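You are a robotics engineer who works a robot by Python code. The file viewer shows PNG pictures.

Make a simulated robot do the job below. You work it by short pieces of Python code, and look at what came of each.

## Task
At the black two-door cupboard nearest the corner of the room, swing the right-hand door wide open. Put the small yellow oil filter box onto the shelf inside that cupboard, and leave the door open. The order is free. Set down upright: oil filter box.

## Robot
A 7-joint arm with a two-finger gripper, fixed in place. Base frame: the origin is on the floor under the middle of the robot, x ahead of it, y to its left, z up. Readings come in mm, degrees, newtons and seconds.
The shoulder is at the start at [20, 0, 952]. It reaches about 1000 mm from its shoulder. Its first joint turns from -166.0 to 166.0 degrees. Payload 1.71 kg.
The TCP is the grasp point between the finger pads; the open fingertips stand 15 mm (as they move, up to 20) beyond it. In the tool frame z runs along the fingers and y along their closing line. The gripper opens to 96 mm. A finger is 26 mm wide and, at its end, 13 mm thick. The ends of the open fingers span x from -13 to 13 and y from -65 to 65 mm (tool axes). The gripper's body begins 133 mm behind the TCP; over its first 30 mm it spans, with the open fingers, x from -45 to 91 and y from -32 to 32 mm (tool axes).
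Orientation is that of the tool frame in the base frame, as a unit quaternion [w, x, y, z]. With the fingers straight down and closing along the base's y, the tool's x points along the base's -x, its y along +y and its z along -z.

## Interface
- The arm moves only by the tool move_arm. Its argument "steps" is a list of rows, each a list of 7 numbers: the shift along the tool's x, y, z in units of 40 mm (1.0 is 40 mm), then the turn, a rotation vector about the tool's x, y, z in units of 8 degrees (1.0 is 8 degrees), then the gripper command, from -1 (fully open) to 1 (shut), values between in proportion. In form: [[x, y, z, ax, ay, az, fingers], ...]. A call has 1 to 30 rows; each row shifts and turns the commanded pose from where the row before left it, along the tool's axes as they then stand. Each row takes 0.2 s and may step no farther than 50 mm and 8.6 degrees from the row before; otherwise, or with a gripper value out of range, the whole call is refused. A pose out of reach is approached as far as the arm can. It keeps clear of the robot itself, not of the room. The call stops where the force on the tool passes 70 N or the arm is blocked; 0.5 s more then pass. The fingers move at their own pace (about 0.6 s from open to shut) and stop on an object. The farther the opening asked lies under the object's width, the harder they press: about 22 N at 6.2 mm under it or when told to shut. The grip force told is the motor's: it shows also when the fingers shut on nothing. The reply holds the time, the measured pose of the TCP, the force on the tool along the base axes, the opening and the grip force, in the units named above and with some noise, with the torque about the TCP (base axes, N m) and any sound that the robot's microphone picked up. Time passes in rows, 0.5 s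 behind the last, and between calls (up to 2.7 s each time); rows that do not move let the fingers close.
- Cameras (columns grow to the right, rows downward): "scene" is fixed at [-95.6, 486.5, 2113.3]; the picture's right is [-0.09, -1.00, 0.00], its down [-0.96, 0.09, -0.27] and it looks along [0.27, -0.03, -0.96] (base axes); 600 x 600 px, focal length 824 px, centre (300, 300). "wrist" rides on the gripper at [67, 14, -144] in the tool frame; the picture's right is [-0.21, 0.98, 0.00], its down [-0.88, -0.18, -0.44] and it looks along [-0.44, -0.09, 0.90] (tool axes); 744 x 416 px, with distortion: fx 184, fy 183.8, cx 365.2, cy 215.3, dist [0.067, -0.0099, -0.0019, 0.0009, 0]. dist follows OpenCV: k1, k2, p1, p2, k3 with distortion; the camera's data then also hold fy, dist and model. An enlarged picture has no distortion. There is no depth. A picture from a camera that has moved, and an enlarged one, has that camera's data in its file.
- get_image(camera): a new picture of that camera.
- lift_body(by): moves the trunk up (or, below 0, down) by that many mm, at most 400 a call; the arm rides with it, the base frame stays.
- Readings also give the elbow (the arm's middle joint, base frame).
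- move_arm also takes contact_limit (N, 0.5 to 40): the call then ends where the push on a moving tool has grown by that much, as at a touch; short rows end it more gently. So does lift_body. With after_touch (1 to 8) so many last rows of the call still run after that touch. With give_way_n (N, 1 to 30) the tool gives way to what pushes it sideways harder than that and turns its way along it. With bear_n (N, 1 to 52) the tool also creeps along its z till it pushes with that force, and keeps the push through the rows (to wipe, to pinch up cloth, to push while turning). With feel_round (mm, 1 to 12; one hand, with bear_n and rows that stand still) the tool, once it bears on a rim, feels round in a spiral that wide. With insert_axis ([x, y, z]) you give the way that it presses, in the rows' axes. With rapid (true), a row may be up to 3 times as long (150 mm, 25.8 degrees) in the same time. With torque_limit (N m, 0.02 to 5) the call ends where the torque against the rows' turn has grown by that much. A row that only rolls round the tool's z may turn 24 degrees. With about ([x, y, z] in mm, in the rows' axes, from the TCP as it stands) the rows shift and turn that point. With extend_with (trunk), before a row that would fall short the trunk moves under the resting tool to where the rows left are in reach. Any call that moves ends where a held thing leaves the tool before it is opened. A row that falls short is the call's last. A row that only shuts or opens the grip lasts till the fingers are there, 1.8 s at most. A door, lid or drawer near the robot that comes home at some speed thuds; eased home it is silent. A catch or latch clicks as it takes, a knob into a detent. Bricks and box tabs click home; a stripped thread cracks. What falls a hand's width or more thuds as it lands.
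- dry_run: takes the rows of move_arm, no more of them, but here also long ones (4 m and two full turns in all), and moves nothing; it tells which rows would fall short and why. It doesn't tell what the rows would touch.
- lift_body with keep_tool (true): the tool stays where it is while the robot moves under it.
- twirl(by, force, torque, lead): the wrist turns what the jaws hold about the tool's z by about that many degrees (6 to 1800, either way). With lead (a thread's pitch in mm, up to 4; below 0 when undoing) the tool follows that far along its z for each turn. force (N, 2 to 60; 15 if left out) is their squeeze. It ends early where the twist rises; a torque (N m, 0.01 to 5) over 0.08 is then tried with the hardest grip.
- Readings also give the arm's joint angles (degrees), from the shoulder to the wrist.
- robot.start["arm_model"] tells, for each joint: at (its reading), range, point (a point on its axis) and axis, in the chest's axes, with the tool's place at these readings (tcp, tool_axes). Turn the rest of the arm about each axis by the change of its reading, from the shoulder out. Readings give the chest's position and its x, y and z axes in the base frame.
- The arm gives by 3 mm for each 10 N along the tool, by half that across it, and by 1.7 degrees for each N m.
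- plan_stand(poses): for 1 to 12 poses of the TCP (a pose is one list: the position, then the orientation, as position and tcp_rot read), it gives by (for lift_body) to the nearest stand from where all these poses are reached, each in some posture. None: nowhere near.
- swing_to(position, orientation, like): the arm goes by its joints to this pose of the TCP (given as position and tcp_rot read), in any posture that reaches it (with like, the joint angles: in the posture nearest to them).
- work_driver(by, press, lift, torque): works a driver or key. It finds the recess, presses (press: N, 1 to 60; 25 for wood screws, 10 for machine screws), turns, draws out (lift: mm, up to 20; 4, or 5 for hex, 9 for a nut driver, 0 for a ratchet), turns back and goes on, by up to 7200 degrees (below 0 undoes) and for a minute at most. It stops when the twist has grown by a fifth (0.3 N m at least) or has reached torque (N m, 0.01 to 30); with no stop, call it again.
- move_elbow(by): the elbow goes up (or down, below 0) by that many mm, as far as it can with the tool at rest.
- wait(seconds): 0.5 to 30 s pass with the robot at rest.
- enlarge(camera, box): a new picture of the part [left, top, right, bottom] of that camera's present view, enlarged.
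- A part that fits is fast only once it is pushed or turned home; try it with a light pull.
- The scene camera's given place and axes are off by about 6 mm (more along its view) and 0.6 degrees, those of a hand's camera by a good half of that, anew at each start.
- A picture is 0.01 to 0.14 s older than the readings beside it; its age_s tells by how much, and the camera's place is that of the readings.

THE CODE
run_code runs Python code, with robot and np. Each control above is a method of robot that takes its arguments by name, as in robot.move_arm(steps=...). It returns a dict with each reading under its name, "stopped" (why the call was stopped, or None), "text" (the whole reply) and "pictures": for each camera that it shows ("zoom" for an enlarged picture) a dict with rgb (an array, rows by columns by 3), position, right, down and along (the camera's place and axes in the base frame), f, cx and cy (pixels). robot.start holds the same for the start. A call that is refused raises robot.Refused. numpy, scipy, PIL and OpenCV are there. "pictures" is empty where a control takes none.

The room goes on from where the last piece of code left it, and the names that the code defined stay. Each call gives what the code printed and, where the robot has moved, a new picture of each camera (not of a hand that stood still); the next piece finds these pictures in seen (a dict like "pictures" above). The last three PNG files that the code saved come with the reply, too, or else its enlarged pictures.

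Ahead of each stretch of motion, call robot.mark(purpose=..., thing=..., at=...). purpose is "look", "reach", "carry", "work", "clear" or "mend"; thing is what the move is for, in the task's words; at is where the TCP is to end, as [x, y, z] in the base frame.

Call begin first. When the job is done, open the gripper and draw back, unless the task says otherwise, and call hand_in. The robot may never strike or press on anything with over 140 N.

Request:
begin()

```text
The code runs in /workdir/runs/start0.
t: 0.0
position: [482.9, 359.3, 1145.5]
tcp_rot: [-0.001, -0.001, 1.0, 0.0]
contact_force: [0.6, 0.0, 0.0]
torque: [-0.01, 0.03, -0.02]
grip_width: 95.9
grasp_force: 0.1
joint angles: [-39.2, 35.5, 0.0, 34.2, -0.6, 109.6, 39.0]
elbow: [226.1, 167.3, 1258.3]
trunk travel left (down, up): [-32.0, 354.0]
chest position: [16.1, -1.2, 951.6]
chest axes: [[0.9999, 0.0001, -0.0166], [-0.0001, 1.0, -0.0001], [0.0166, 0.0001, 0.9999]]
at 0 s; pictures: scene, wrist
```

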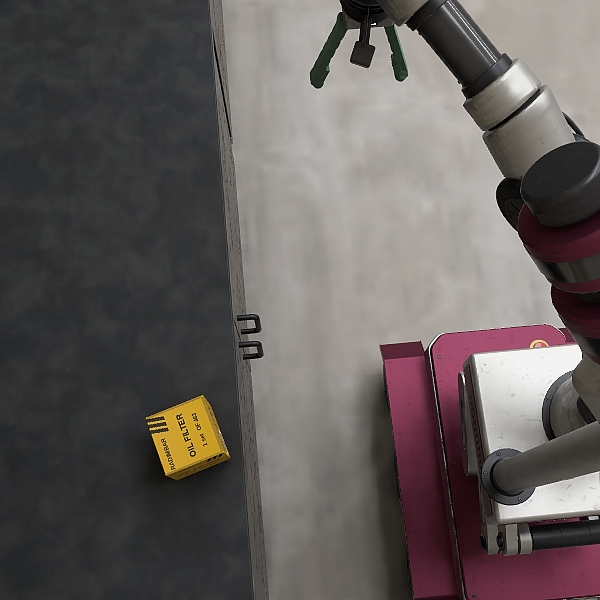

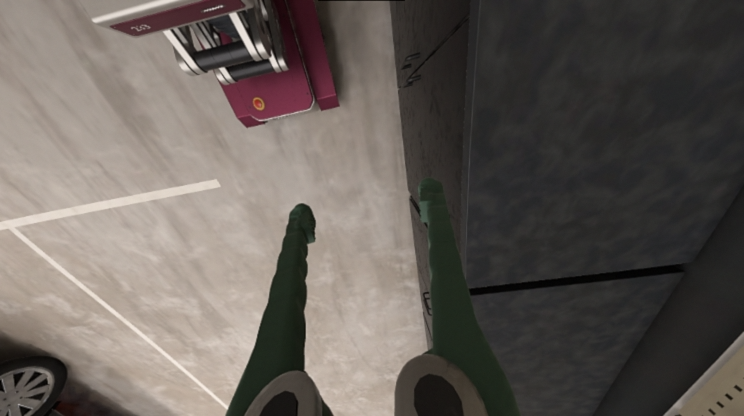

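```python
import json
s=robot.start
for k,v in s.items():
    if k!='pictures': print(k, v)
for c,p in s['pictures'].items():
    print(c,{k:v for k,v in p.items() if k!='rgb'})
from PIL import Image
z=robot.enlarge(camera='scene',box=[120,280,320,500])
print(z.keys(), z['pictures'].keys())
Image.fromarray(z['pictures']['zoom']['rgb']).save('z1.png')
Image.fromarray(s['pictures']['wrist']['rgb']).resize((1488,832),Image.LANCZOS).save('w0.png')
```

```text
stopped None
text t: 0.0
position: [482.9, 359.3, 1145.5]
tcp_rot: [-0.001, -0.001, 1.0, 0.0]
contact_force: [0.6, 0.0, 0.0]
torque: [-0.01, 0.03, -0.02]
grip_width: 95.9
grasp_force: 0.1
joint angles: [-39.2, 35.5, 0.0, 34.2, -0.6, 109.6, 39.0]
elbow: [226.1, 167.3, 1258.3]
trunk travel left (down, up): [-32.0, 354.0]
chest position: [16.1, -1.2, 951.6]
chest axes: [[0.9999, 0.0001, -0.0166], [-0.0001, 1.0, -0.0001], [0.0166, 0.0001, 0.9999]]
t 0.0
position [482.9, 359.3, 1145.5]
tcp_rot [-0.001, -0.001, 1.0, 0.0]
contact_force [0.6, 0.0, 0.0]
torque [-0.01, 0.03, -0.02]
grip_width 95.9
grasp_force 0.1
joint angles [-39.2, 35.5, 0.0, 34.2, -0.6, 109.6, 39.0]
elbow [226.1, 167.3, 1258.3]
trunk travel left (down, up) [-32.0, 354.0]
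chest position [16.1, -1.2, 951.6]
chest axes [[0.9999, 0.0001, -0.0166], [-0.0001, 1.0, -0.0001], [0.0166, 0.0001, 0.9999]]
arm_model {'at': [-39.23, 35.5, 0.02, 34.24, -0.56, 109.6, 39.04], 'range': [[-164.0, 164.0], [-84.0, 118.0], [-147.0, 147.0], [2.0, 147.0], [-164.0, 164.0], [-115.0, 115.0], [-172.0, 172.0]], 'point': [[7.0, 0.0, -168.9], [4.2, -0.1, 0.5], [56.9, 44.3, 99.7], [204.4, 167.6, 309.2], [271.3, 223.3, 383.9], [436.7, 359.4, 466.1], [438.9, 359.4, 396.2]], 'axis': [[0.0166, 0.0001, -0.9999], [-0.6323, 0.7746, -0.0105], [0.4362, 0.3672, 0.8215], [-0.6326, 0.7744, -0.0102], [0.7207, 0.5934, 0.3584], [-0.6298, 0.7765, -0.0194], [0.0313, 0.0004, -0.9995]], 'slides': [False, False, False, False, False, False, False], 'tcp': [444.8, 359.5, 209.3], 'tool_axes': [[-0.9995, -0.0004, -0.0313], [-0.0004, 1.0, 0.0004], [0.0313, 0.0004, -0.9995]]}
scene {'position': array([ -95.6,  486.5, 2113.3]), 'right': array([-0.0921, -0.9958,  0.    ]), 'down': array([-0.9582,  0.0886, -0.2721]), 'along': array([ 0.271 , -0.0251, -0.9623]), 'f': 824.2, 'cx': 300.0, 'cy': 300.0, 'age_s': 0.103}
wrist {'position': array([ 415. ,  374.7, 1287.4]), 'right': array([2.067e-01, 9.784e-01, 7.000e-04]), 'down': array([ 0.877 , -0.1855,  0.4432]), 'along': array([ 0.4338, -0.091 , -0.8964]), 'f': 184.0, 'cx': 365.2, 'cy': 215.3, 'fy': 183.8, 'dist': array([ 0.067 , -0.0099, -0.0019,  0.0009,  0.    ]), 'model': 'radial', 'age_s': 0.035}
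dict_keys(['stopped', 'text', '2.73 times; it has an f, cx and cy of its own', 'pictures']) dict_keys(['zoom'])
at 0 s; pictures: z1.png, w0.png
```

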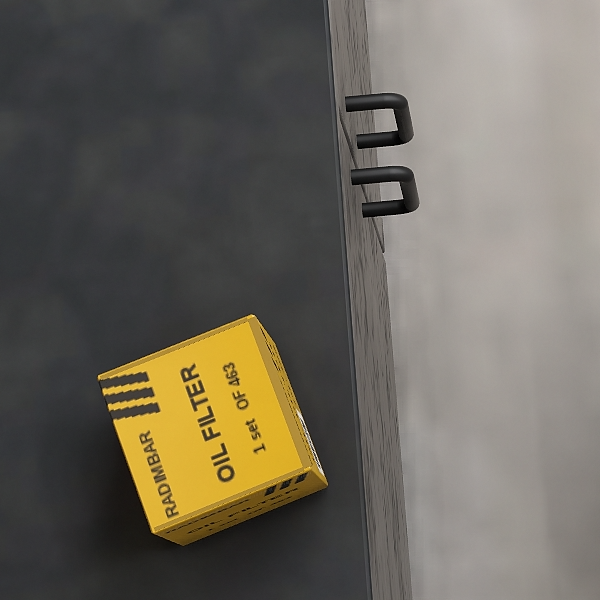

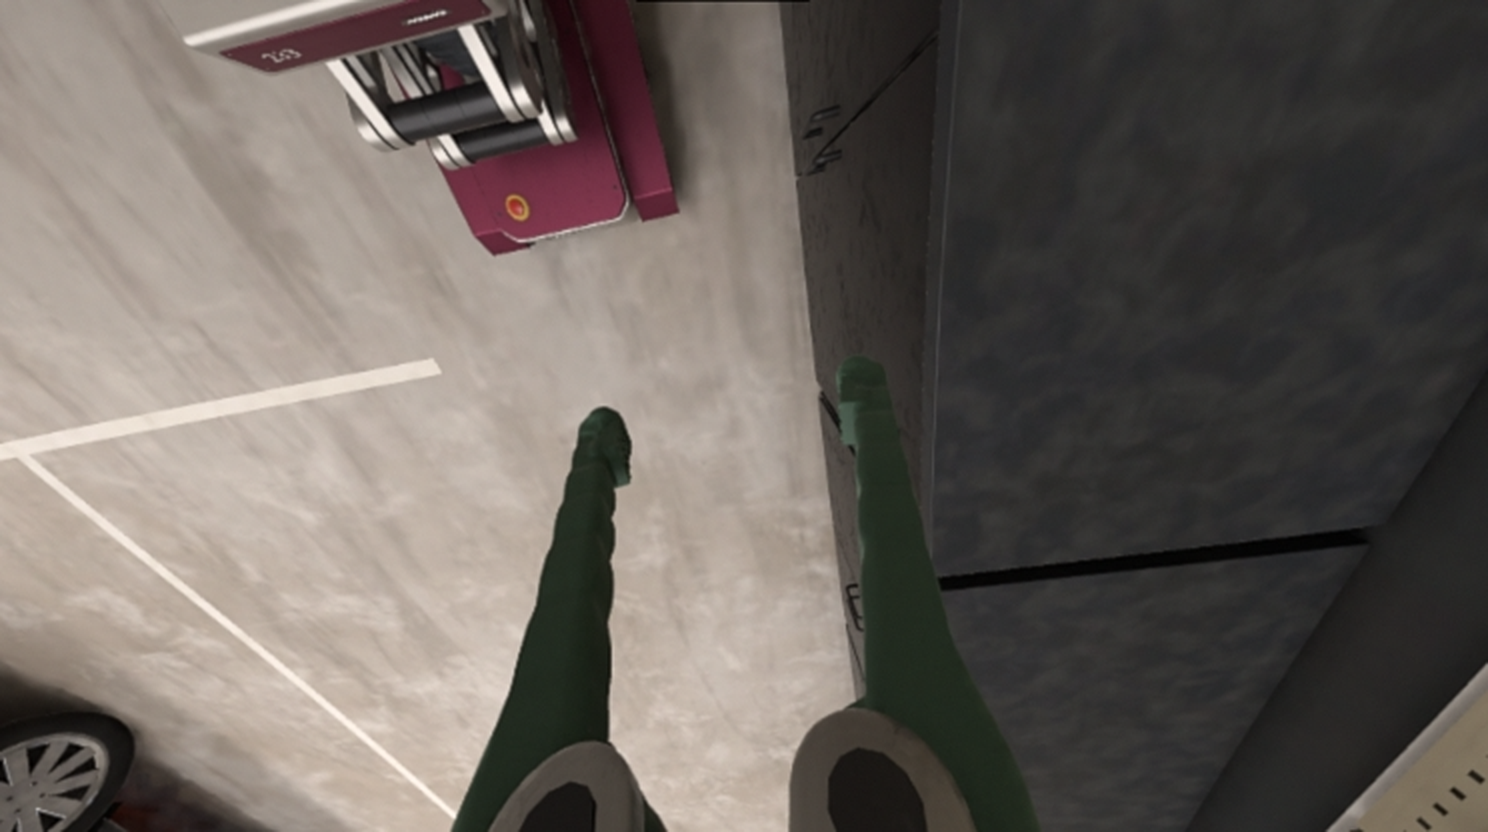

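```python
def zoom(cam,box,name=None,gain=1.0,gamma=1.0):
    z=robot.enlarge(camera=cam,box=box)['pictures']['zoom']
    if name:
        im=np.clip(((z['rgb']/255.)**gamma)*gain,0,1)*255
        Image.fromarray(im.astype('uint8')).save(name)
    return z
zA=zoom('wrist',[370,0,500,130],'a.png',1.3,0.6)
zB=zoom('wrist',[380,170,560,416],'b.png',1.3,0.6)
zC=zoom('wrist',[460,0,744,416],'c.png',1.2,0.6)
for z in (zA,zB,zC): print({k:v for k,v in z.items() if k!='rgb'}, z['rgb'].shape)
```

```text
{'position': array([ 415. ,  374.7, 1287.4]), 'right': array([2.067e-01, 9.784e-01, 7.000e-04]), 'down': array([ 0.877 , -0.1855,  0.4432]), 'along': array([ 0.4338, -0.091 , -0.8964]), 'f': 643.6, 'cx': 138.8, 'cy': 701.9, 'age_s': 0.035} (417, 744, 3)
{'position': array([ 415. ,  374.7, 1287.4]), 'right': array([2.067e-01, 9.784e-01, 7.000e-04]), 'down': array([ 0.877 , -0.1855,  0.4432]), 'along': array([ 0.4338, -0.091 , -0.8964]), 'f': 325.6, 'cx': 197.4, 'cy': 79.7, 'age_s': 0.035} (417, 744, 3)
{'position': array([ 415. ,  374.7, 1287.4]), 'right': array([2.067e-01, 9.784e-01, 7.000e-04]), 'down': array([ 0.877 , -0.1855,  0.4432]), 'along': array([ 0.4338, -0.091 , -0.8964]), 'f': 197.7, 'cx': 359.1, 'cy': 214.0, 'age_s': 0.035} (417, 744, 3)
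at 0 s; pictures: a.png, b.png, c.png
```

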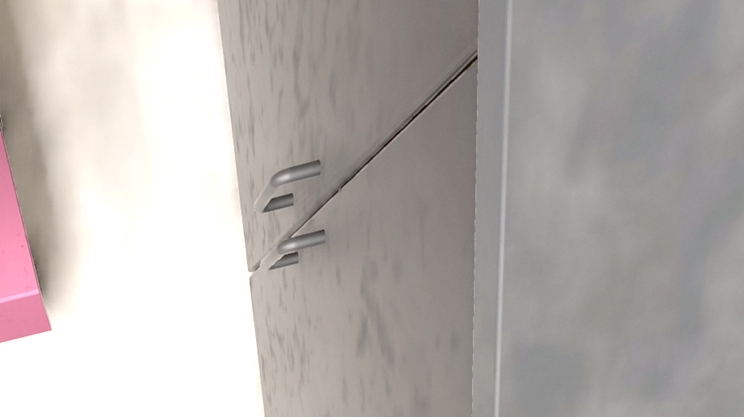

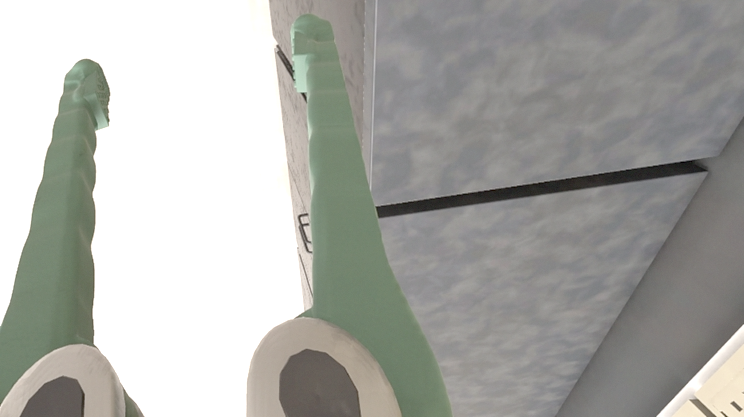

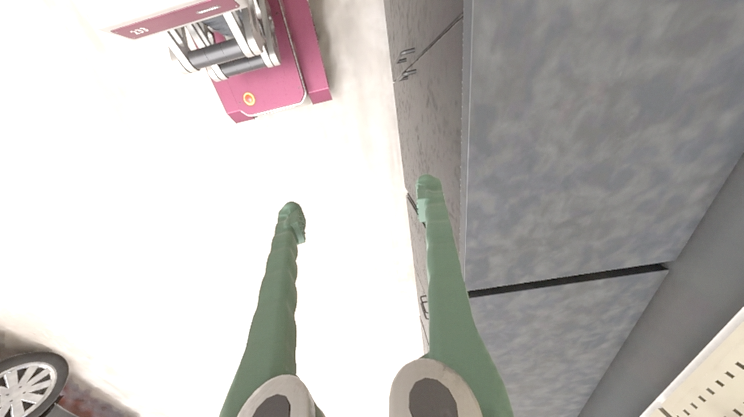

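```python
import cv2
from scipy.spatial.transform import Rotation as Rot
np.set_printoptions(precision=1,suppress=True)
def ray(p,u,v):
    if 'dist' in p and p['dist'] is not None:
        K=np.array([[p['f'],0,p['cx']],[0,p.get('fy',p['f']),p['cy']],[0,0,1.]])
        xy=cv2.undistortPointsIter(np.array([[[u,v]]],float),K,np.array(p['dist'],float),None,None,(cv2.TERM_CRITERIA_COUNT|cv2.TERM_CRITERIA_EPS,100,1e-9))[0,0]
    else:
        xy=((u-p['cx'])/p['f'],(v-p['cy'])/p['f'])
    d=np.array(p['right'])*xy[0]+np.array(p['down'])*xy[1]+np.array(p['along'])
    return np.array(p['position'],float), d/np.linalg.norm(d)
def proj(p,X):
    X=np.atleast_2d(np.array(X,float))-p['position']
    c=np.stack([X@p['right'],X@p['down'],X@p['along']],1)
    if 'dist' in p and p['dist'] is not None:
        K=np.array([[p['f'],0,p['cx']],[0,p.get('fy',p['f']),p['cy']],[0,0,1.]])
        return cv2.projectPoints(c,np.zeros(3),np.zeros(3),K,np.array(p['dist'],float))[0][:,0]
    return np.stack([c[:,0]/c[:,2]*p['f']+p['cx'],c[:,1]/c[:,2]*p['f']+p['cy']],1)
def tri(*rs):
    A=np.zeros((3,3));b=np.zeros(3)
    for o,d in rs:
        M=np.eye(3)-np.outer(d,d);A+=M;b+=M@o
    X=np.linalg.solve(A,b)
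    return X,[round(float(np.linalg.norm(np.cross(X-o,d))),1) for o,d in rs]
def onplane(r,ax,val):
    o,d=r; return o+d*(val-o[ax])/d[ax]
S0=s['pictures']['scene'];W0=s['pictures']['wrist']
z1=zoom('scene',[120,280,320,500])
for n,a,b in [('Rtop',(347,103),(325,236)),('Rbot',(358,141),(298,258)),('Ltop',(352,177),(320,167)),('Lbot',(363,209),(293,199)),('gap bottom',(384,253),(250,273))]:
    print(n,tri(ray(z1,*a),ray(zA,*b)))
zH=zoom('scene',[215,295,295,375],'a.png',1.2,0.7)
zBox=zoom('scene',[135,385,240,490],'b.png')
zT=zoom('scene',[150,0,350,200],'c.png',1.2,0.7)
```

```text
Rtop (array([326.1, 574.8, 532.1]), [2.7, 2.7])
Rbot (array([326.5, 575.1, 413. ]), [2.8, 2.8])
Ltop (array([271.7, 575.5, 528.3]), [2.7, 2.7])
Lbot (array([272. , 575. , 413.9]), [2.6, 2.6])
gap bottom (array([298.8, 575. ,  91.1]), [2.3, 2.3])
at 0 s; pictures: a.png, b.png, c.png
```

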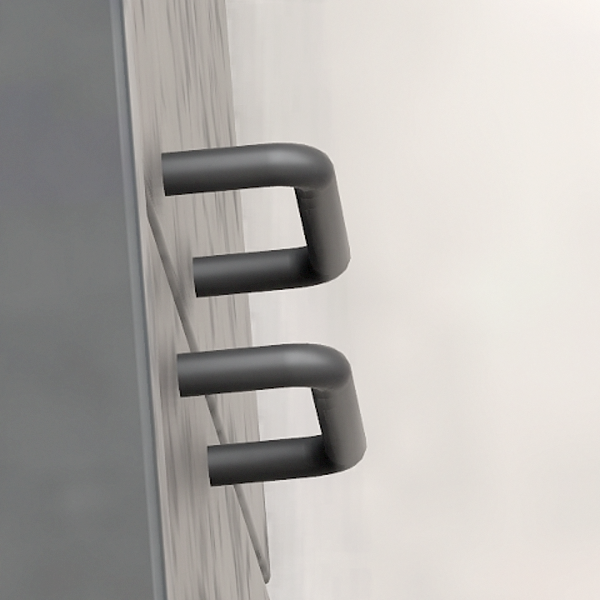

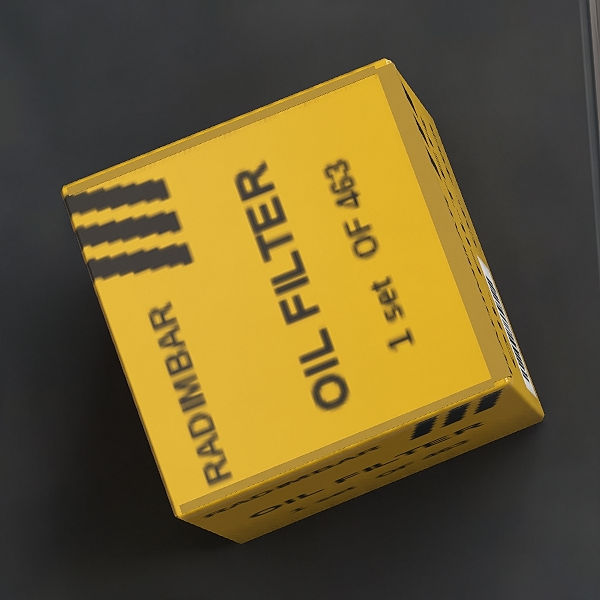

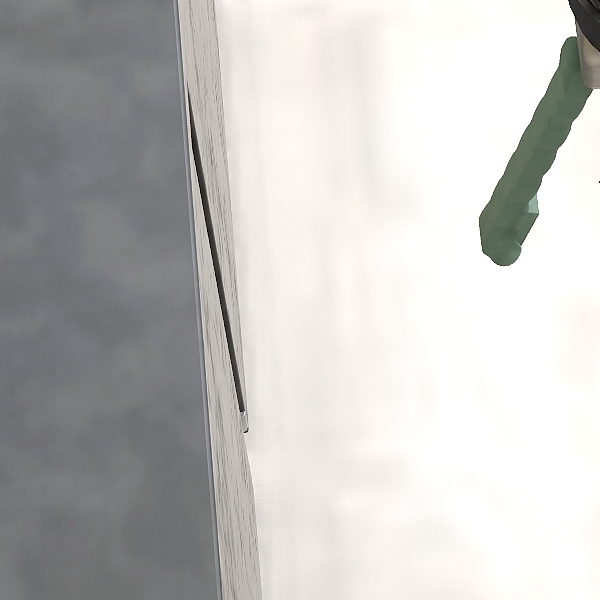

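```python
print('door end bottom',onplane(ray(zT,246,432),1,575))
print('door end top',onplane(ray(zT,189,120),1,575))
print('wrist end bottom',onplane(ray(zB,276,44),1,575))
print('gap top (wrist)',onplane(ray(zA,477,57),1,575))
print('gap top (scene)',onplane(ray(zH,146,205),1,575))
# counter edge: intersect plane of scene edge with wrist edge
def plane(p,a,b):
    o,d1=ray(p,*a);_,d2=ray(p,*b);n=np.cross(d1,d2);n/=np.linalg.norm(n);return n,n@o
n,c=plane(z1,(325,0),(365,599))
for z,pt in [(zA,(510,10)),(zA,(497,410)),(zB,(373,190)),(zB,(377,10))]:
    o,d=ray(z,*pt);print('counter edge',o+d*(c-n@o)/(n@d))
for h in (850,880,900,920):
    print(h,'seam',onplane(ray(zB,378,207),2,h),onplane(ray(zB,692,161),2,h))
    print('   box bottom',[onplane(ray(zBox,*q),2,h) for q in [(241,543),(544,419)]])
# handle
print('handle top corner',onplane(ray(zH,316,168),2,530),'attach',onplane(ray(zH,162,174),2,530),'edges',onplane(ray(zH,162,153),2,530),onplane(ray(zH,165,195),2,530))
# robot base
for q in [(380,345),(422,342),(412,599),(440,335),(555,326)]:
    print(q,[onplane(ray(S0,*q),2,h) for h in (100,200,300)])
print(tri(ray(S0,380,345),ray(W0,339,106)),tri(ray(S0,422,342),ray(W0,321,110)),tri(ray(S0,539,347),ray(W0,258,103)))
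```

```text
door end bottom [914.8 575.  112.4]
door end top [895.4 575.  623.4]
wrist end bottom [884.  575.  144.1]
gap top (wrist) [304.4 575.  846.6]
gap top (scene) [299.9 575.  593.7]
counter edge [307.7 559.9 909.7]
counter edge [466.8 558.9 911.6]
counter edge [823.9 556.2 925.3]
counter edge [550.3 558.2 915. ]
850 seam [954.4 604.2 850. ] [ 953.9 1126.6  850. ]
   box bottom [array([ -2.3, 662.9, 850. ]), array([ 22.4, 581.4, 850. ])]
880 seam [917.4 588.4 880. ] [ 916.9 1075.1  880. ]
   box bottom [array([ -4.5, 658.7, 880. ]), array([ 19.6, 579.2, 880. ])]
900 seam [892.8 577.9 900. ] [ 892.3 1040.7  900. ]
   box bottom [array([ -6. , 655.9, 900. ]), array([ 17.7, 577.7, 900. ])]
920 seam [868.1 567.4 920. ] [ 867.7 1006.3  920. ]
   box bottom [array([ -7.5, 653.1, 920. ]), array([ 15.8, 576.2, 920. ])]
handle top corner [322.4 533.2 530. ] attach [324.5 573.9 530. ] edges [330.2 573.5 530. ] [318.7 573.5 530. ]
(380, 345) [array([336.6, 245.6, 100. ]), array([315.1, 257.6, 200. ]), array([293.6, 269.5, 300. ])]
(422, 342) [array([334.5, 140. , 100. ]), array([313.1, 157.2, 200. ]), array([291.8, 174.5, 300. ])]
(412, 599) [array([-264.7,  243.1,  100. ]), array([-256.3,  255.2,  200. ]), array([-247.9,  267.3,  300. ])]
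(440, 335) [array([348.2,  92.7, 100. ]), array([326.1, 112.3, 200. ]), array([304.1, 131.8, 300. ])]
(555, 326) [array([ 344.6, -198.6,  100. ]), array([ 322.7, -164.6,  200. ]), array([ 300.9, -130.6,  300. ])]
(array([316.7, 258.9, 192.8]), [2.2, 2.2]) (array([315. , 160.8, 188.8]), [5.4, 5.4]) (array([251.5, -77.2, 313.3]), [4.9, 4.9])
at 0 s; pictures: none, as the robot has not moved
```

```python
from scipy.spatial.transform import Slerp
from scipy.interpolate import CubicSpline, PchipInterpolator
def Rap(az,p):
    a,p=np.radians([az,p]);z=np.array([np.cos(p)*np.cos(a),np.cos(p)*np.sin(a),-np.sin(p)]);y=np.array([-np.sin(a),np.cos(a),0])
    return Rot.from_matrix(np.stack([np.cross(y,z),y,z],1))
def q2R(q): return Rot.from_quat([q[1],q[2],q[3],q[0]])
def R2q(R): q=R.as_quat(); return [float(q[3]),float(q[0]),float(q[1]),float(q[2])]
def azp(R):
    z=R.apply([0,0,1]);y=R.apply([0,1,0]);return np.degrees([np.arctan2(-y[0],y[1]),np.arcsin(-z[2]),np.arcsin(y[2])])
last=s
def cur(): return np.array(last['position'],float),q2R(last['tcp_rot'])
def g(w): return float(np.clip(1-2*w/96.,-1,1))
def rows_from(poses,start=None):
    p,R=start if start else cur();rows=[]
    for P,Q,G in poses:
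        d=R.inv().apply(np.array(P)-p)/40;r=np.degrees((R.inv()*Q).as_rotvec())/8
        rows.append([float(x) for x in (*d,*r,G)]);p,R=np.array(P,float),Q
    return rows
def sample(fn,step=40,rstep=7,ease=2,ease_out=None):
    """fn(u)->(P,R,G), u in 0..1; resample to rows with eased ends"""
    ease_out=ease if ease_out is None else ease_out
    us=np.linspace(0,1,600);F=[fn(u) for u in us]
    c=[0]
    for a,b in zip(F[:-1],F[1:]):
        c.append(c[-1]+max(np.linalg.norm(b[0]-a[0])/step,np.degrees((a[1].inv()*b[1]).magnitude())/rstep,1e-9))
    c=np.array(c);n=1
    while True:
        w=np.array([min(1,(i+1)/(ease+1),(n-i)/(ease_out+1)) for i in range(n)])
        if w.sum()>=c[-1]:break
        n+=1
    return [fn(float(np.interp(x,c,us))) for x in np.cumsum(w)/w.sum()*c[-1]]
def bez(pts,u):
    pts=[np.array(p,float) for p in pts]
    while len(pts)>1: pts=[a*(1-u)+b*u for a,b in zip(pts[:-1],pts[1:])]
    return pts[0]
def curve(ctrl,R1,g0,g1,start=None,rspan=(0,1),gspan=(0,1)):
    p0,R0=start if start else cur()
    sl=Slerp([0,1],Rot.concatenate([R0,R1]))
    cl=lambda u,sp:float(np.clip((u-sp[0])/(sp[1]-sp[0]),0,1))
    return lambda u:(bez([p0]+list(ctrl),u),sl(cl(u,rspan)),g0+(g1-g0)*cl(u,gspan))
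def go(poses,**kw):
    global last
    rows=rows_from(poses);assert len(rows)<=30,len(rows)
    last=robot.move_arm(steps=rows,**kw);print(last['text']);print('stopped',last['stopped'],'az/pitch/roll',azp(cur()[1]));return last
AM=s['arm_model']
def fk(q,rd=None):
    rd=rd or last
    R=Rot.identity();t=np.zeros(3);pts=[]
    for i in range(7):
        p=np.array(AM['point'][i]);a=np.array(AM['axis'][i]);a=a/np.linalg.norm(a)
        pts.append(R.apply(p)+t)
        Ri=Rot.from_rotvec(a*np.radians(q[i]-AM['at'][i]))
        t=R.apply(p-Ri.apply(p))+t;R=R*Ri
    C=np.array(rd['chest axes']).T;c=np.array(rd['chest position'])
    pts.append(R.apply(AM['tcp'])+t)
    return np.array([C@p+c for p in pts]),Rot.from_matrix(C@R.as_matrix()@np.array(AM['tool_axes']).T)
print(fk(s['joint angles'])[0])
Rh=Rap(80,35);Hb=np.array([325,534,472.])
pre=Hb-Rh.apply([0,0,1])*85
P=sample(curve([pre-Rh.apply([0,0,1])*130+[20,0,60],pre],Rh,-1,g(36),rspan=(0,0.85),gspan=(0.2,0.8)),step=45)
print(len(P));
for p in P: print(p[0],azp(p[1]),round(p[2],2))
print(robot.dry_run(steps=rows_from(P))['text'])
print('platform',tri(ray(S0,471,354),ray(W0,245,-10)))
print('link',[onplane(ray(W0,185,68),1,y) for y in (-100,-130)],[onplane(ray(W0,262,55),1,y) for y in (100,130)])
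```

```text
[[  20.3   -1.2  782.6]
 [  20.3   -1.3  952. ]
 [  74.7   43.1 1050.3]
 [ 225.7  166.3 1257.4]
 [ 293.8  222.  1331. ]
 [ 460.6  357.9 1410.6]
 [ 461.7  357.9 1340.7]
 [ 464.7  358.  1153.7]]
19
[ 478.2  359.4 1131.9] [ 1.3 89.1  0.6] -1.0
[ 469.   359.6 1104.8] [ 3.8 87.1  1.8] -1.0
[ 455.2  360.3 1064.1] [ 7.7 84.1  3.5] -1.0
[ 441.7  361.4 1023.3] [11.8 80.9  5.1] -1.0
[428.3 363.  982.5] [16.1 77.7  6.6] -1.0
[415.1 365.2 941.6] [20.7 74.3  7.8] -0.94
[402.2 368.  900.7] [25.6 70.8  8.9] -0.84
[389.6 371.5 859.7] [30.8 67.2  9.7] -0.73
[377.3 375.9 818.8] [36.4 63.3 10.1] -0.61
[365.6 381.2 778. ] [42.3 59.4 10.2] -0.48
[354.9 387.3 739.4] [48.2 55.4  9.8] -0.36
[345.4 394.2 703.4] [54.1 51.6  9. ] -0.23
[337.1 401.8 670. ] [59.9 47.8  7.7] -0.11
[330.1 410.1 639.1] [65.5 44.2  6.1] 0.02
[324.2 419.3 610.8] [71.1 40.6  4.1] 0.14
[319.6 429.1 585.2] [76.4 37.2  1.8] 0.25
[315.5 442.4 556.9] [80. 35. -0.] 0.25
[313.3 457.  532.4] [80. 35. -0.] 0.25
[312.9 465.4 520.8] [80. 35. -0.] 0.25
every row is in reach
platform (array([162.1, 187.1, 766.2]), [10.9, 10.9])
link [array([ 186.9, -100. ,  599. ]), array([ 172.4, -130. ,  555.5])] [array([176.4, 100. , 530.9]), array([202.5, 130. , 613.5])]
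at 0 s; pictures: scene, wrist
```

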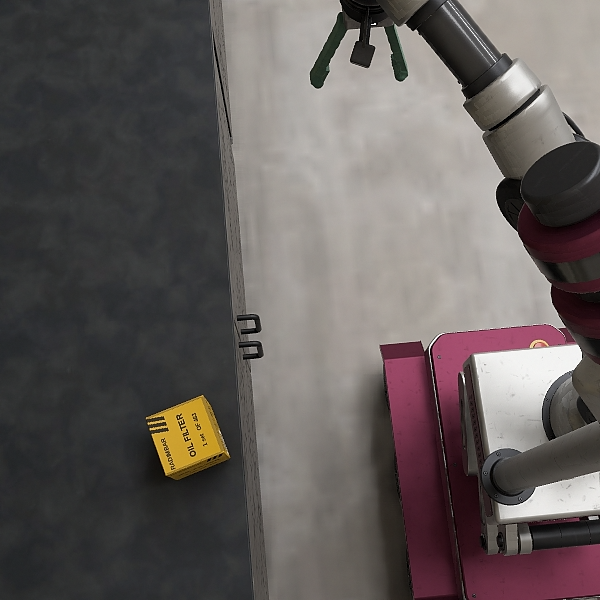

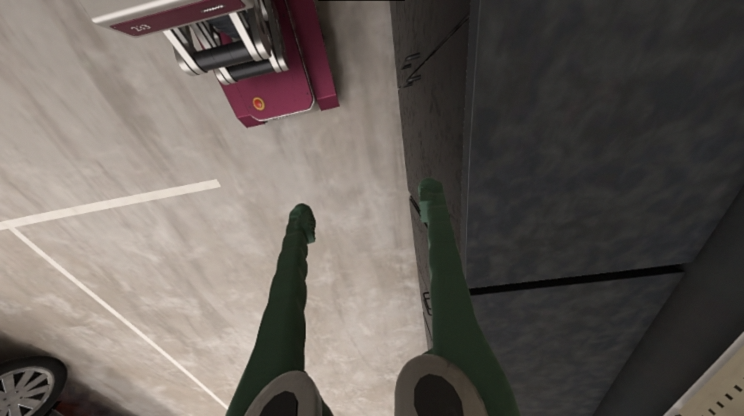

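```python
robot.mark(purpose='reach',thing='handle of the right-hand cupboard door',at=[325,537,472])
go(P)
print(fk(last['joint angles'])[0][-1])
```

```text
t: 4.9
position: [316.5, 467.9, 521.1]
tcp_rot: [0.357, -0.568, 0.68, 0.296]
contact_force: [0.1, -0.1, -0.2]
torque: [0.05, 0.01, 0.0]
grip_width: 36.1
grasp_force: 0.0
joint angles: [-33.8, 77.8, 12.7, 117.0, -29.3, -60.0, -23.1]
elbow: [352.1, 228.6, 999.4]
joints allow a turn about the tool's z of: [290.0, -190.0]
trunk travel left (down, up): [-32.0, 354.0]
chest position: [16.0, -1.2, 951.8]
chest axes: [[0.9999, 0.0001, -0.0165], [-0.0001, 1.0, 0.0], [0.0165, 0.0, 0.9999]]
stopped None az/pitch/roll [79.7 34.7 -0.2]
[307.8 467.1 526.6]
at 5 s; pictures: scene, wrist
```

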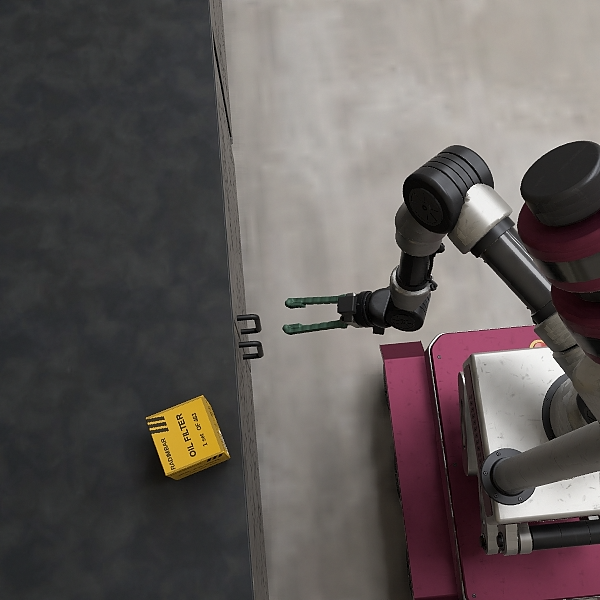

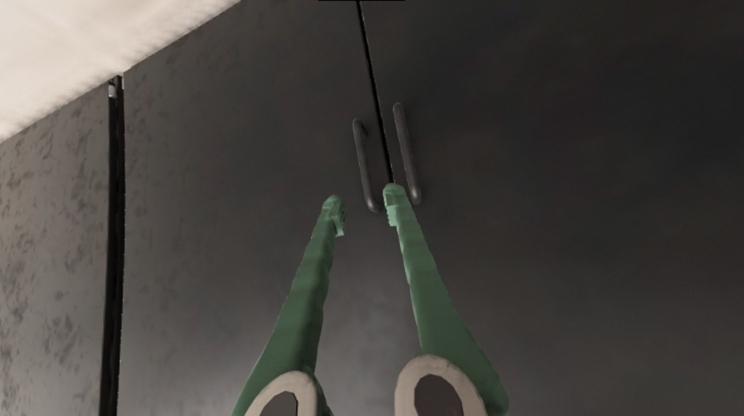

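```python
W1=seen['wrist'];S1=seen['scene']
zD=zoom('wrist',[320,90,450,240],'a.png',1.3,0.6)
zE=zoom('wrist',[60,50,200,416],'b.png',1.2,0.7)
zF=zoom('scene',[225,270,345,370],'c.png',1.1,0.8)
print(proj(zD,[[325,534,530],[325,534,413],[326,575,413],[271,534,530],[271,534,413],cur()[0]]))
print(proj(zF,[cur()[0]]))
for q in [(123,75),(125,200),(120,400),(108,100),(103,400)]:
    print(q,onplane(ray(W1,*q),1,575))
for q in [(358,2),(391,180)]:
    print(q,onplane(ray(W1,*q),1,575))
```

```text
[[346.4 387.3]
 [301.7 135.8]
 [324.4 173.4]
 [476.6 362.4]
 [418.7  97. ]
 [316.3 347.5]]
[[326.3 292. ]]
(123, 75) [887.  575.   43.9]
(125, 200) [884.1 575.  357.8]
(120, 400) [872.9 575.  747.4]
(108, 100) [944.9 575.   89. ]
(103, 400) [923.2 575.  748.3]
(358, 2) [299.3 575.  168.2]
(391, 180) [299.4 575.  461.3]
at 5 s; pictures: a.png, b.png, c.png
```

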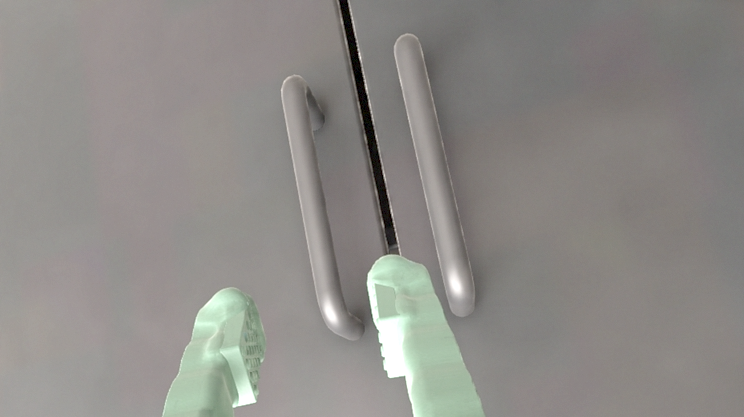

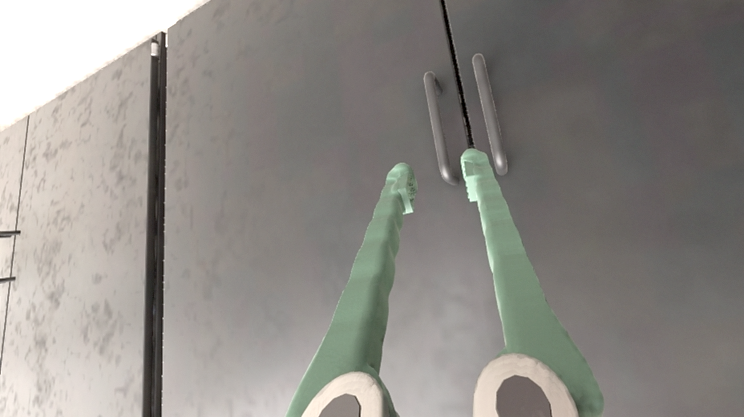

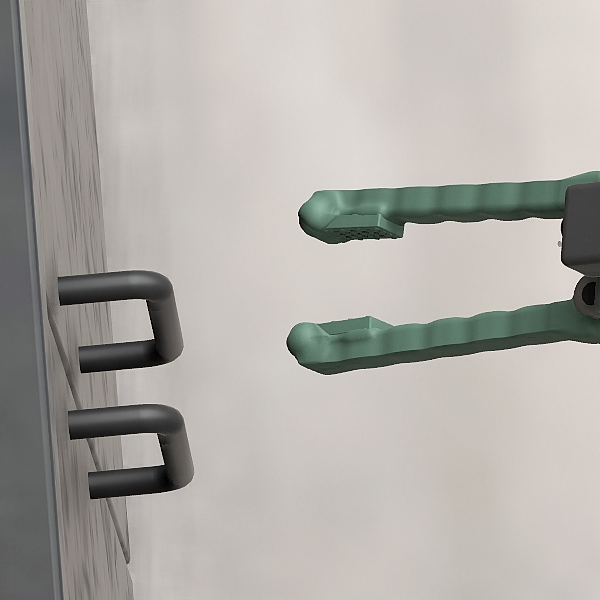

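```python
print('R top corner',tri(ray(zH,312,170),ray(zD,335,318)))
print('R bot corner',tri(ray(zH,328,262),ray(zD,293,88)))
print('R bot attach',tri(ray(zH,194,277),ray(zD,315,121)))
print('R top attach',tri(ray(zH,163,174),ray(zD,353,329)))
print('L top corner',tri(ray(zH,329,370),ray(zD,459,291)))
print('L bot corner',tri(ray(zH,345,452),ray(zD,407,47)))
print('shelf?',onplane(ray(zD,389,232),1,600),onplane(ray(zD,392,250),1,600))
for q in [(167,33),(166,200),(163,410),(152,60),(143,410)]:
    print(q,onplane(ray(zE,*q),1,576))
# hinge-side edge: intersect vertical planes from different cameras
for pa,qa in [(zE,(166,200))]:
  for pb,qb in [(zB,(276,44)),(zT,(246,432))]:
    o1,d1=ray(pa,*qa);o2,d2=ray(pb,*qb)
    t=np.linalg.solve(np.stack([d1[:2],-d2[:2]],1),(o2-o1)[:2]);print(o1+d1*t[0],o2+d2*t[1])
print(tri(ray(zE,167,33),ray(zT,246,435)))
print(tri(ray(zE,167,33),ray(zB,274,38)))
```

```text
R top corner (array([327.4, 535.6, 499.8]), [2.4, 2.4])
R bot corner (array([328.7, 536.3, 387.5]), [3.1, 3.1])
R bot attach (array([329. , 575.1, 382.8]), [3.1, 3.1])
R top attach (array([329.3, 575.8, 499.3]), [3.3, 3.3])
L top corner (array([273. , 534.9, 500.3]), [1.3, 1.3])
L bot corner (array([273.5, 535.3, 388.4]), [2.3, 2.3])
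shelf? [301. 600. 445.] [301.3 600.  455.5]
(167, 33) [889.4 576.   46.3]
(166, 200) [881.5 576.  414.9]
(163, 410) [878.6 576.  769.3]
(152, 60) [941.  576.   91.4]
(143, 410) [934.2 576.  772.2]
[4777.9 2238.2 -420.4] [ 4777.9  2238.2 -9349.4]
[869.9 571.1 417.4] [869.9 571.1 201.3]
(array([960.6, 591.5,  -2.2]), [13.9, 13.9])
(array([903.1, 585.6,  34.2]), [3.6, 3.6])
at 5 s; pictures: none, as the robot has not moved
```

```python
G0=np.array([327.0,538.5,450.])
P=sample(curve([G0-Rh.apply([0,0,1])*45,G0],Rh,g(36),g(36)),step=25,ease=1,ease_out=2)
P+= [(G0,Rh,1.0)]
go(P)
```

```text
t: 7.1
position: [326.7, 539.5, 448.7]
tcp_rot: [0.352, -0.574, 0.677, 0.297]
contact_force: [2.7, -0.5, 0.3]
torque: [0.02, -0.01, -0.05]
grip_width: 11.5
grasp_force: 22.2
joint angles: [-38.7, 87.8, 14.6, 97.3, -28.6, -50.9, -19.8]
elbow: [331.8, 260.9, 929.0]
joints allow a turn about the tool's z of: [280.0, -180.0]
trunk travel left (down, up): [-32.0, 354.0]
chest position: [16.2, -1.2, 951.8]
chest axes: [[0.9999, 0.0001, -0.0167], [-0.0001, 1.0, -0.0001], [0.0167, 0.0001, 0.9999]]
stopped None az/pitch/roll [80.5 35.2 -0.1]
at 7 s; pictures: scene, wrist
```

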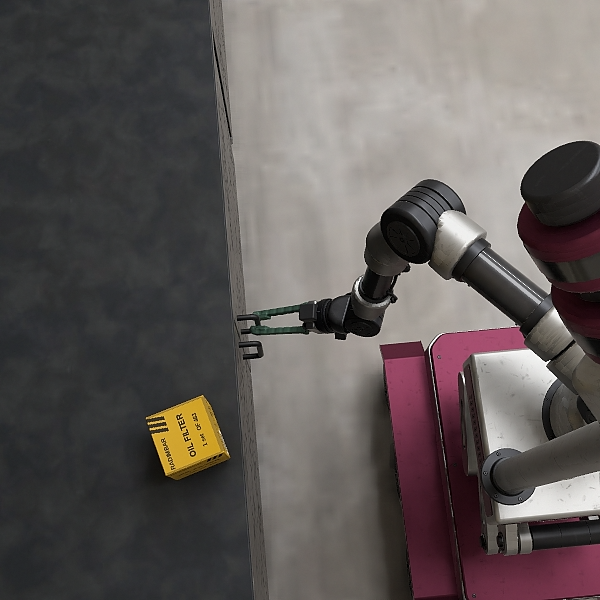

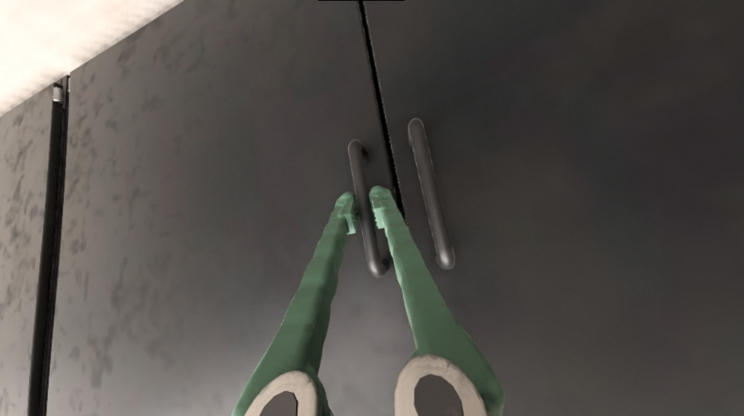

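```python
zG=zoom('wrist',[320,125,430,285],'a.png',1.3,0.6)
zF2=zoom('scene',[225,290,305,370],'c.png',1.1,0.8)
print(proj(zG,cur()[0]),proj(zF2,cur()[0]))
```

```text
[[351.7 226.5]] [[232.1 266. ]]
at 7 s; pictures: a.png, c.png
```

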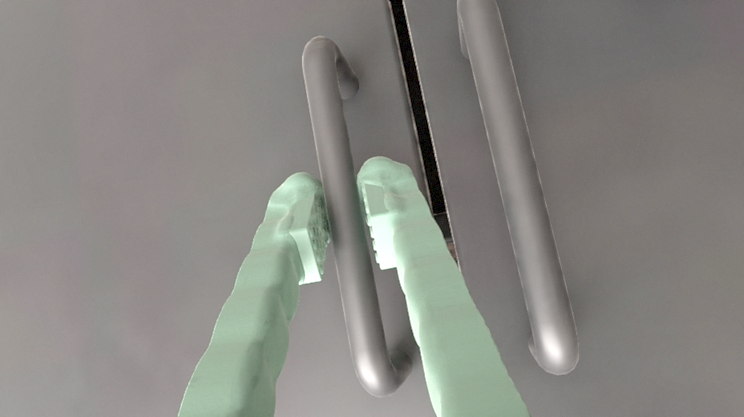

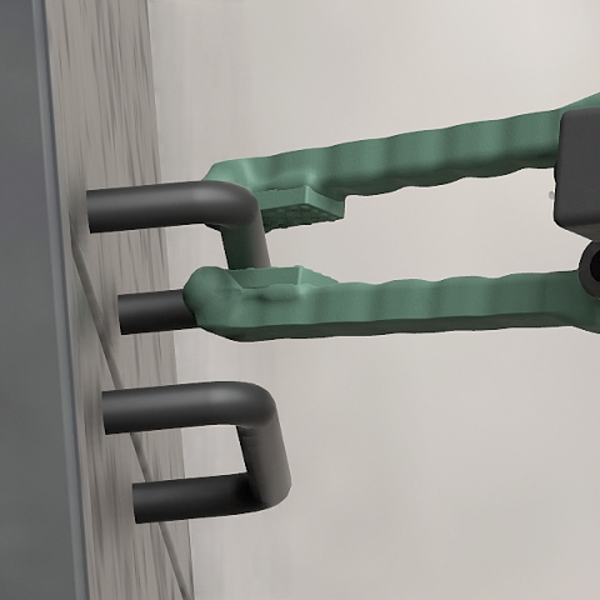

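```python
HG=np.array([878.,578.])
p0,_=cur();B0=np.array([327.,535.5])
def door(pt,th,hg=None):
    hg=HG if hg is None else hg
    c,s_=np.cos(np.radians(th)),np.sin(np.radians(th));d=np.array(pt[:2])-hg
    return hg+np.array([c*d[0]-s_*d[1],s_*d[0]+c*d[1]])
def tcp_on_handle(th,az,depth=4,z=449):
    b=door(B0,th);return np.array([b[0]+depth*np.cos(np.radians(az)),b[1]+depth*np.sin(np.radians(az)),z])
azf=lambda th:80.5-th*0.3
full=[(tcp_on_handle(t,azf(t)),Rap(azf(t),35),1.0) for t in np.arange(2,56,2.)]
print(robot.dry_run(steps=rows_from(full))['text'])
robot.mark(purpose='work',thing='right-hand cupboard door',at=[float(x) for x in tcp_on_handle(45,azf(45))])
P=[(tcp_on_handle(t,azf(t)),Rap(azf(t),35),1.0) for t in [0.4,1,1.9,3.1,4.6,6.4,8.4,10.4,12.4,14.2,15.4,16]]
go(P)
print(P[-1][0])
```

```text
every row is in reach
t: 9.9
position: [361.0, 387.8, 449.1]
tcp_rot: [0.366, -0.544, 0.699, 0.285]
contact_force: [2.7, -0.2, 0.0]
torque: [-0.01, 0.0, 0.03]
grip_width: 11.4
grasp_force: 22.4
joint angles: [-25.0, 87.8, 7.7, 111.3, -37.4, -64.3, -22.7]
elbow: [384.7, 175.1, 930.4]
joints allow a turn about the tool's z of: [280.0, -230.0]
trunk travel left (down, up): [-32.0, 354.0]
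chest position: [16.4, -1.1, 951.8]
chest axes: [[0.9999, 0.0001, -0.017], [-0.0001, 1.0, -0.0001], [0.017, 0.0001, 0.9999]]
stopped None az/pitch/roll [75.8 34.7  0. ]
[361.  389.1 449. ]
at 10 s; pictures: scene, wrist
```

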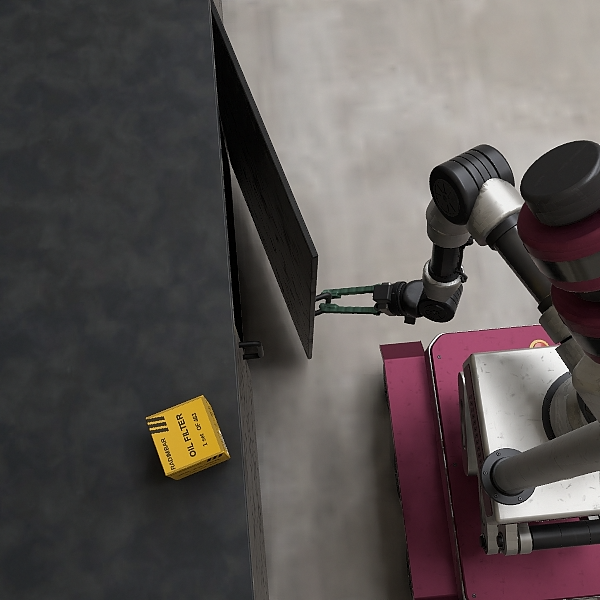

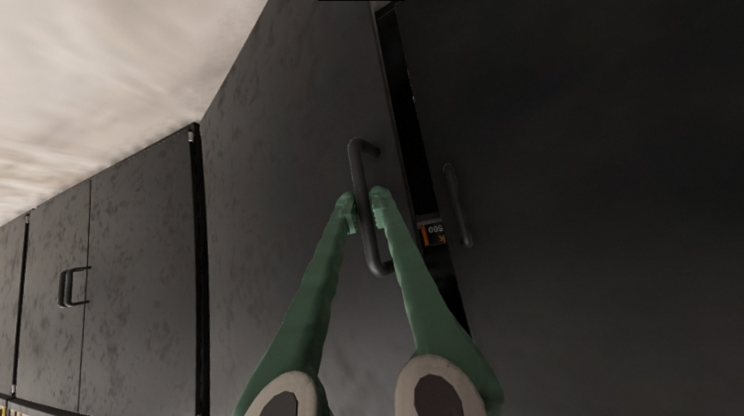

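```python
W2=seen['wrist'];S2=seen['scene']
azf2=lambda th:75.7-(th-16)*(75.7-62)/34
robot.mark(purpose='work',thing='right-hand cupboard door',at=[float(x) for x in tcp_on_handle(50,62)])
P=sample(lambda u:(tcp_on_handle(16+34*u,azf2(16+34*u)),Rap(azf2(16+34*u),35),1.0),step=24)
print(len(P),robot.dry_run(steps=rows_from(P))['text'])
go(P)
print(P[-1][0])
```

```text
16 every row is in reach
t: 13.4
position: [555.9, 132.2, 449.4]
tcp_rot: [0.395, -0.456, 0.761, 0.237]
contact_force: [1.5, 1.5, 0.3]
torque: [0.03, -0.02, 0.15]
grip_width: 8.4
grasp_force: 21.9
joint angles: [-0.8, 86.3, -9.0, 96.5, -62.4, -64.6, 1.1]
elbow: [424.8, 1.0, 940.3]
joints allow a turn about the tool's z of: [180.0, -220.0]
trunk travel left (down, up): [-32.0, 354.0]
chest position: [16.3, -1.2, 951.1]
chest axes: [[0.9999, 0.0001, -0.0169], [-0.0001, 1.0, -0.0001], [0.0169, 0.0001, 0.9999]]
stopped None az/pitch/roll [61.9 35.1  0. ]
[558.3 132.1 449. ]
at 13 s; pictures: scene, wrist
```

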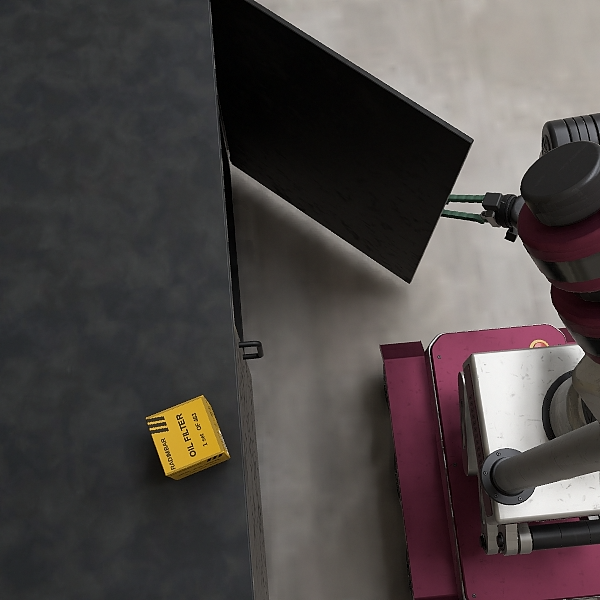

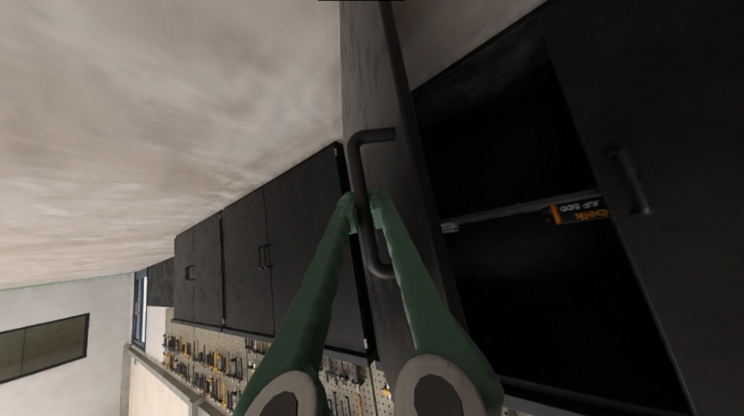

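```python
W3=seen['wrist'];S3=seen['scene']
zS3=zoom('wrist',[420,150,640,270],'a.png',1.5,0.5)
zD3=zoom('scene',[380,110,560,290],'b.png',1.2,0.6)
zW3=zoom('wrist',[300,100,480,300],'c.png',1.5,0.5)
for q in [(472,140),(469,144)]:
    print([onplane(ray(S3,*q),2,h) for h in (850,865,880)])
print([onplane(ray(S3,409,283),2,h) for h in (40,60,80)])
print('pred outer/inner corner',door([301,575],50),door([301,593],50))
```

```text
[array([512.5, 139.1, 850. ]), array([505.3, 143.2, 865. ]), array([498.1, 147.3, 880. ])]
[array([505.6, 145.2, 850. ]), array([498.5, 149.3, 865. ]), array([491.4, 153.3, 880. ])]
[array([508.1, 142.7,  40. ]), array([502.3, 146.1,  60. ]), array([496.5, 149.4,  80. ])]
pred outer/inner corner [509.4 134.1] [495.6 145.6]
at 13 s; pictures: a.png, b.png, c.png
```

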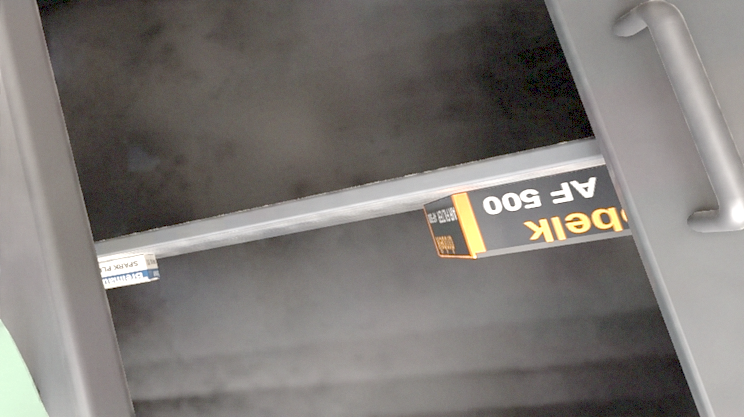

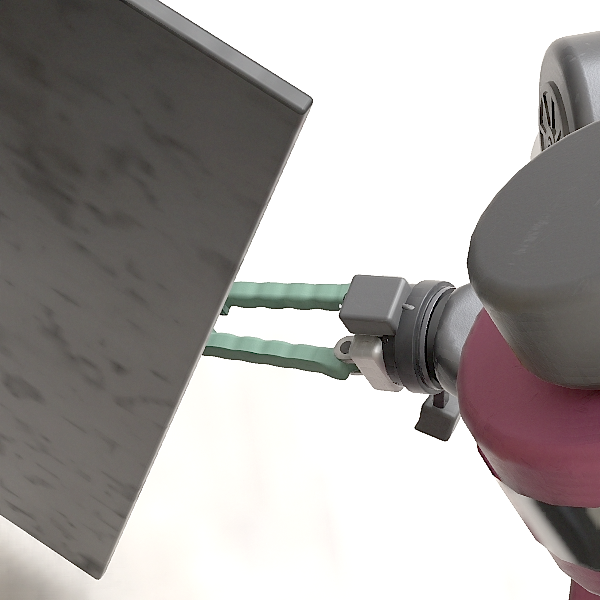

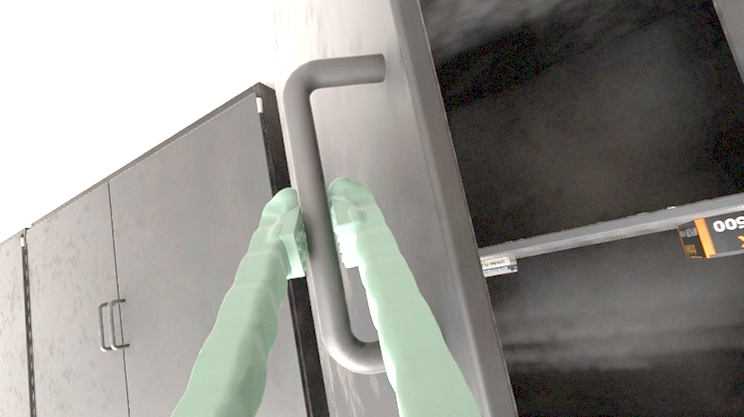

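```python
print('bar',onplane(ray(zW3,297,77),2,387.5),onplane(ray(zW3,335,347),2,500), 'attach',onplane(ray(zW3,383,67),2,385))
def dpt(r,w,th,z):
    a=np.radians(180+th);u=np.array([np.cos(a),np.sin(a)]);n=np.array([-u[1],u[0]])
    return np.array([*(HG+r*u+w*n),z])
def dco(p,th):
    a=np.radians(180+th);u=np.array([np.cos(a),np.sin(a)]);n=np.array([-u[1],u[0]]);d=np.array(p[:2])-HG
    return np.array([d@u,d@n,p[2]])
p0,R0=cur();print(dco(p0,50))
def spline(keys):
    """keys: (pos,az,pitch,grip); smooth path through them"""
    K=np.array([[*k[0],k[1],k[2],k[3]] for k in keys],float)
    d=np.r_[0,np.cumsum(np.maximum(np.linalg.norm(np.diff(K[:,:3],axis=0),axis=1),1e-3))];d/=d[-1]
    cs=CubicSpline(d,K[:,:3],bc_type='natural');pc=PchipInterpolator(d,K[:,3:])
    def f(u):
        a=pc(u);return (cs(u),Rap(a[0],a[1]),float(np.clip(a[2],-1,1)))
    return f
r0,w0,_=dco(p0,50)
keys=[(p0,61.9,35.1,g(28)),(dpt(r0+35,w0+2,50,460),61,35,g(28)),(dpt(622,28,50,505),55,33,g(24)),(dpt(622,-25,50,590),45,30,g(10)),(dpt(580,-56,50,665),37,28,1),(dpt(525,-48,50,690),33,27,1)]
PT=[(p0,R0,g(28))]+sample(spline(keys),step=34,ease=2,ease_out=2)
for p in PT: print(dco(p[0],50),'tip',dco(p[0]+p[1].apply([-10,0,20]),50),azp(p[1]),round(p[2],2))
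def pushpose(th):
    return (dpt(525,-34,th,690),Rap(np.interp(th,[50,96],[33,5]),np.interp(th,[50,96],[27,22])),1.0)
PP=[pushpose(t) for t in np.arange(52,101,6)]
print(len(PT),robot.dry_run(steps=rows_from(PT+PP))['text'])
```

```text
bar [546.2 120.1 387.5] [590.6 179.4 500. ] attach [520.5 146.3 385. ]
[548.5  39.8 449.4]
[548.5  39.8 449.4] tip [526.9  35.3 446.1] [61.9 35.1  0. ] 0.42
[559.   40.8 451.6] tip [537.4  36.3 448.3] [61.8 35.1  0. ] 0.42
[579.6  41.9 458.1] tip [557.9  37.6 454.8] [61.2 35.  -0. ] 0.42
[604.8  38.3 477.4] tip [582.9  34.9 474.4] [58.8 34.3  0. ] 0.44
[621.3  28.7 503.4] tip [599.2  26.7 500.8] [55.2 33.1 -0. ] 0.5
[629.1  13.8 530.8] tip [606.8  13.  528.7] [51.9 32.   0. ] 0.58
[628.9  -4.  557.8] tip [606.7  -3.5 556. ] [48.6 31.   0. ] 0.68
[623.6 -21.6 584.4] tip [601.3 -19.8 583. ] [45.6 30.2  0. ] 0.77
[615.1 -37.  611.5] tip [592.9 -34.2 610.4] [42.8 29.4  0. ] 0.86
[602.4 -49.2 638.6] tip [580.4 -45.3 637.7] [40.  28.7  0. ] 0.95
[582.5 -55.8 662.9] tip [560.7 -50.9 662.3] [37.3 28.1  0. ] 1.0
[554.9 -54.1 679.3] tip [533.3 -48.3 678.9] [34.9 27.5  0. ] 1.0
[535.  -50.2 686.7] tip [513.6 -43.9 686.5] [33.6 27.1 -0. ] 1.0
[525. -48. 690.] tip [503.6 -41.5 689.8] [33. 27. -0.] 1.0
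14 every row is in reach
at 13 s; pictures: scene, wrist
```

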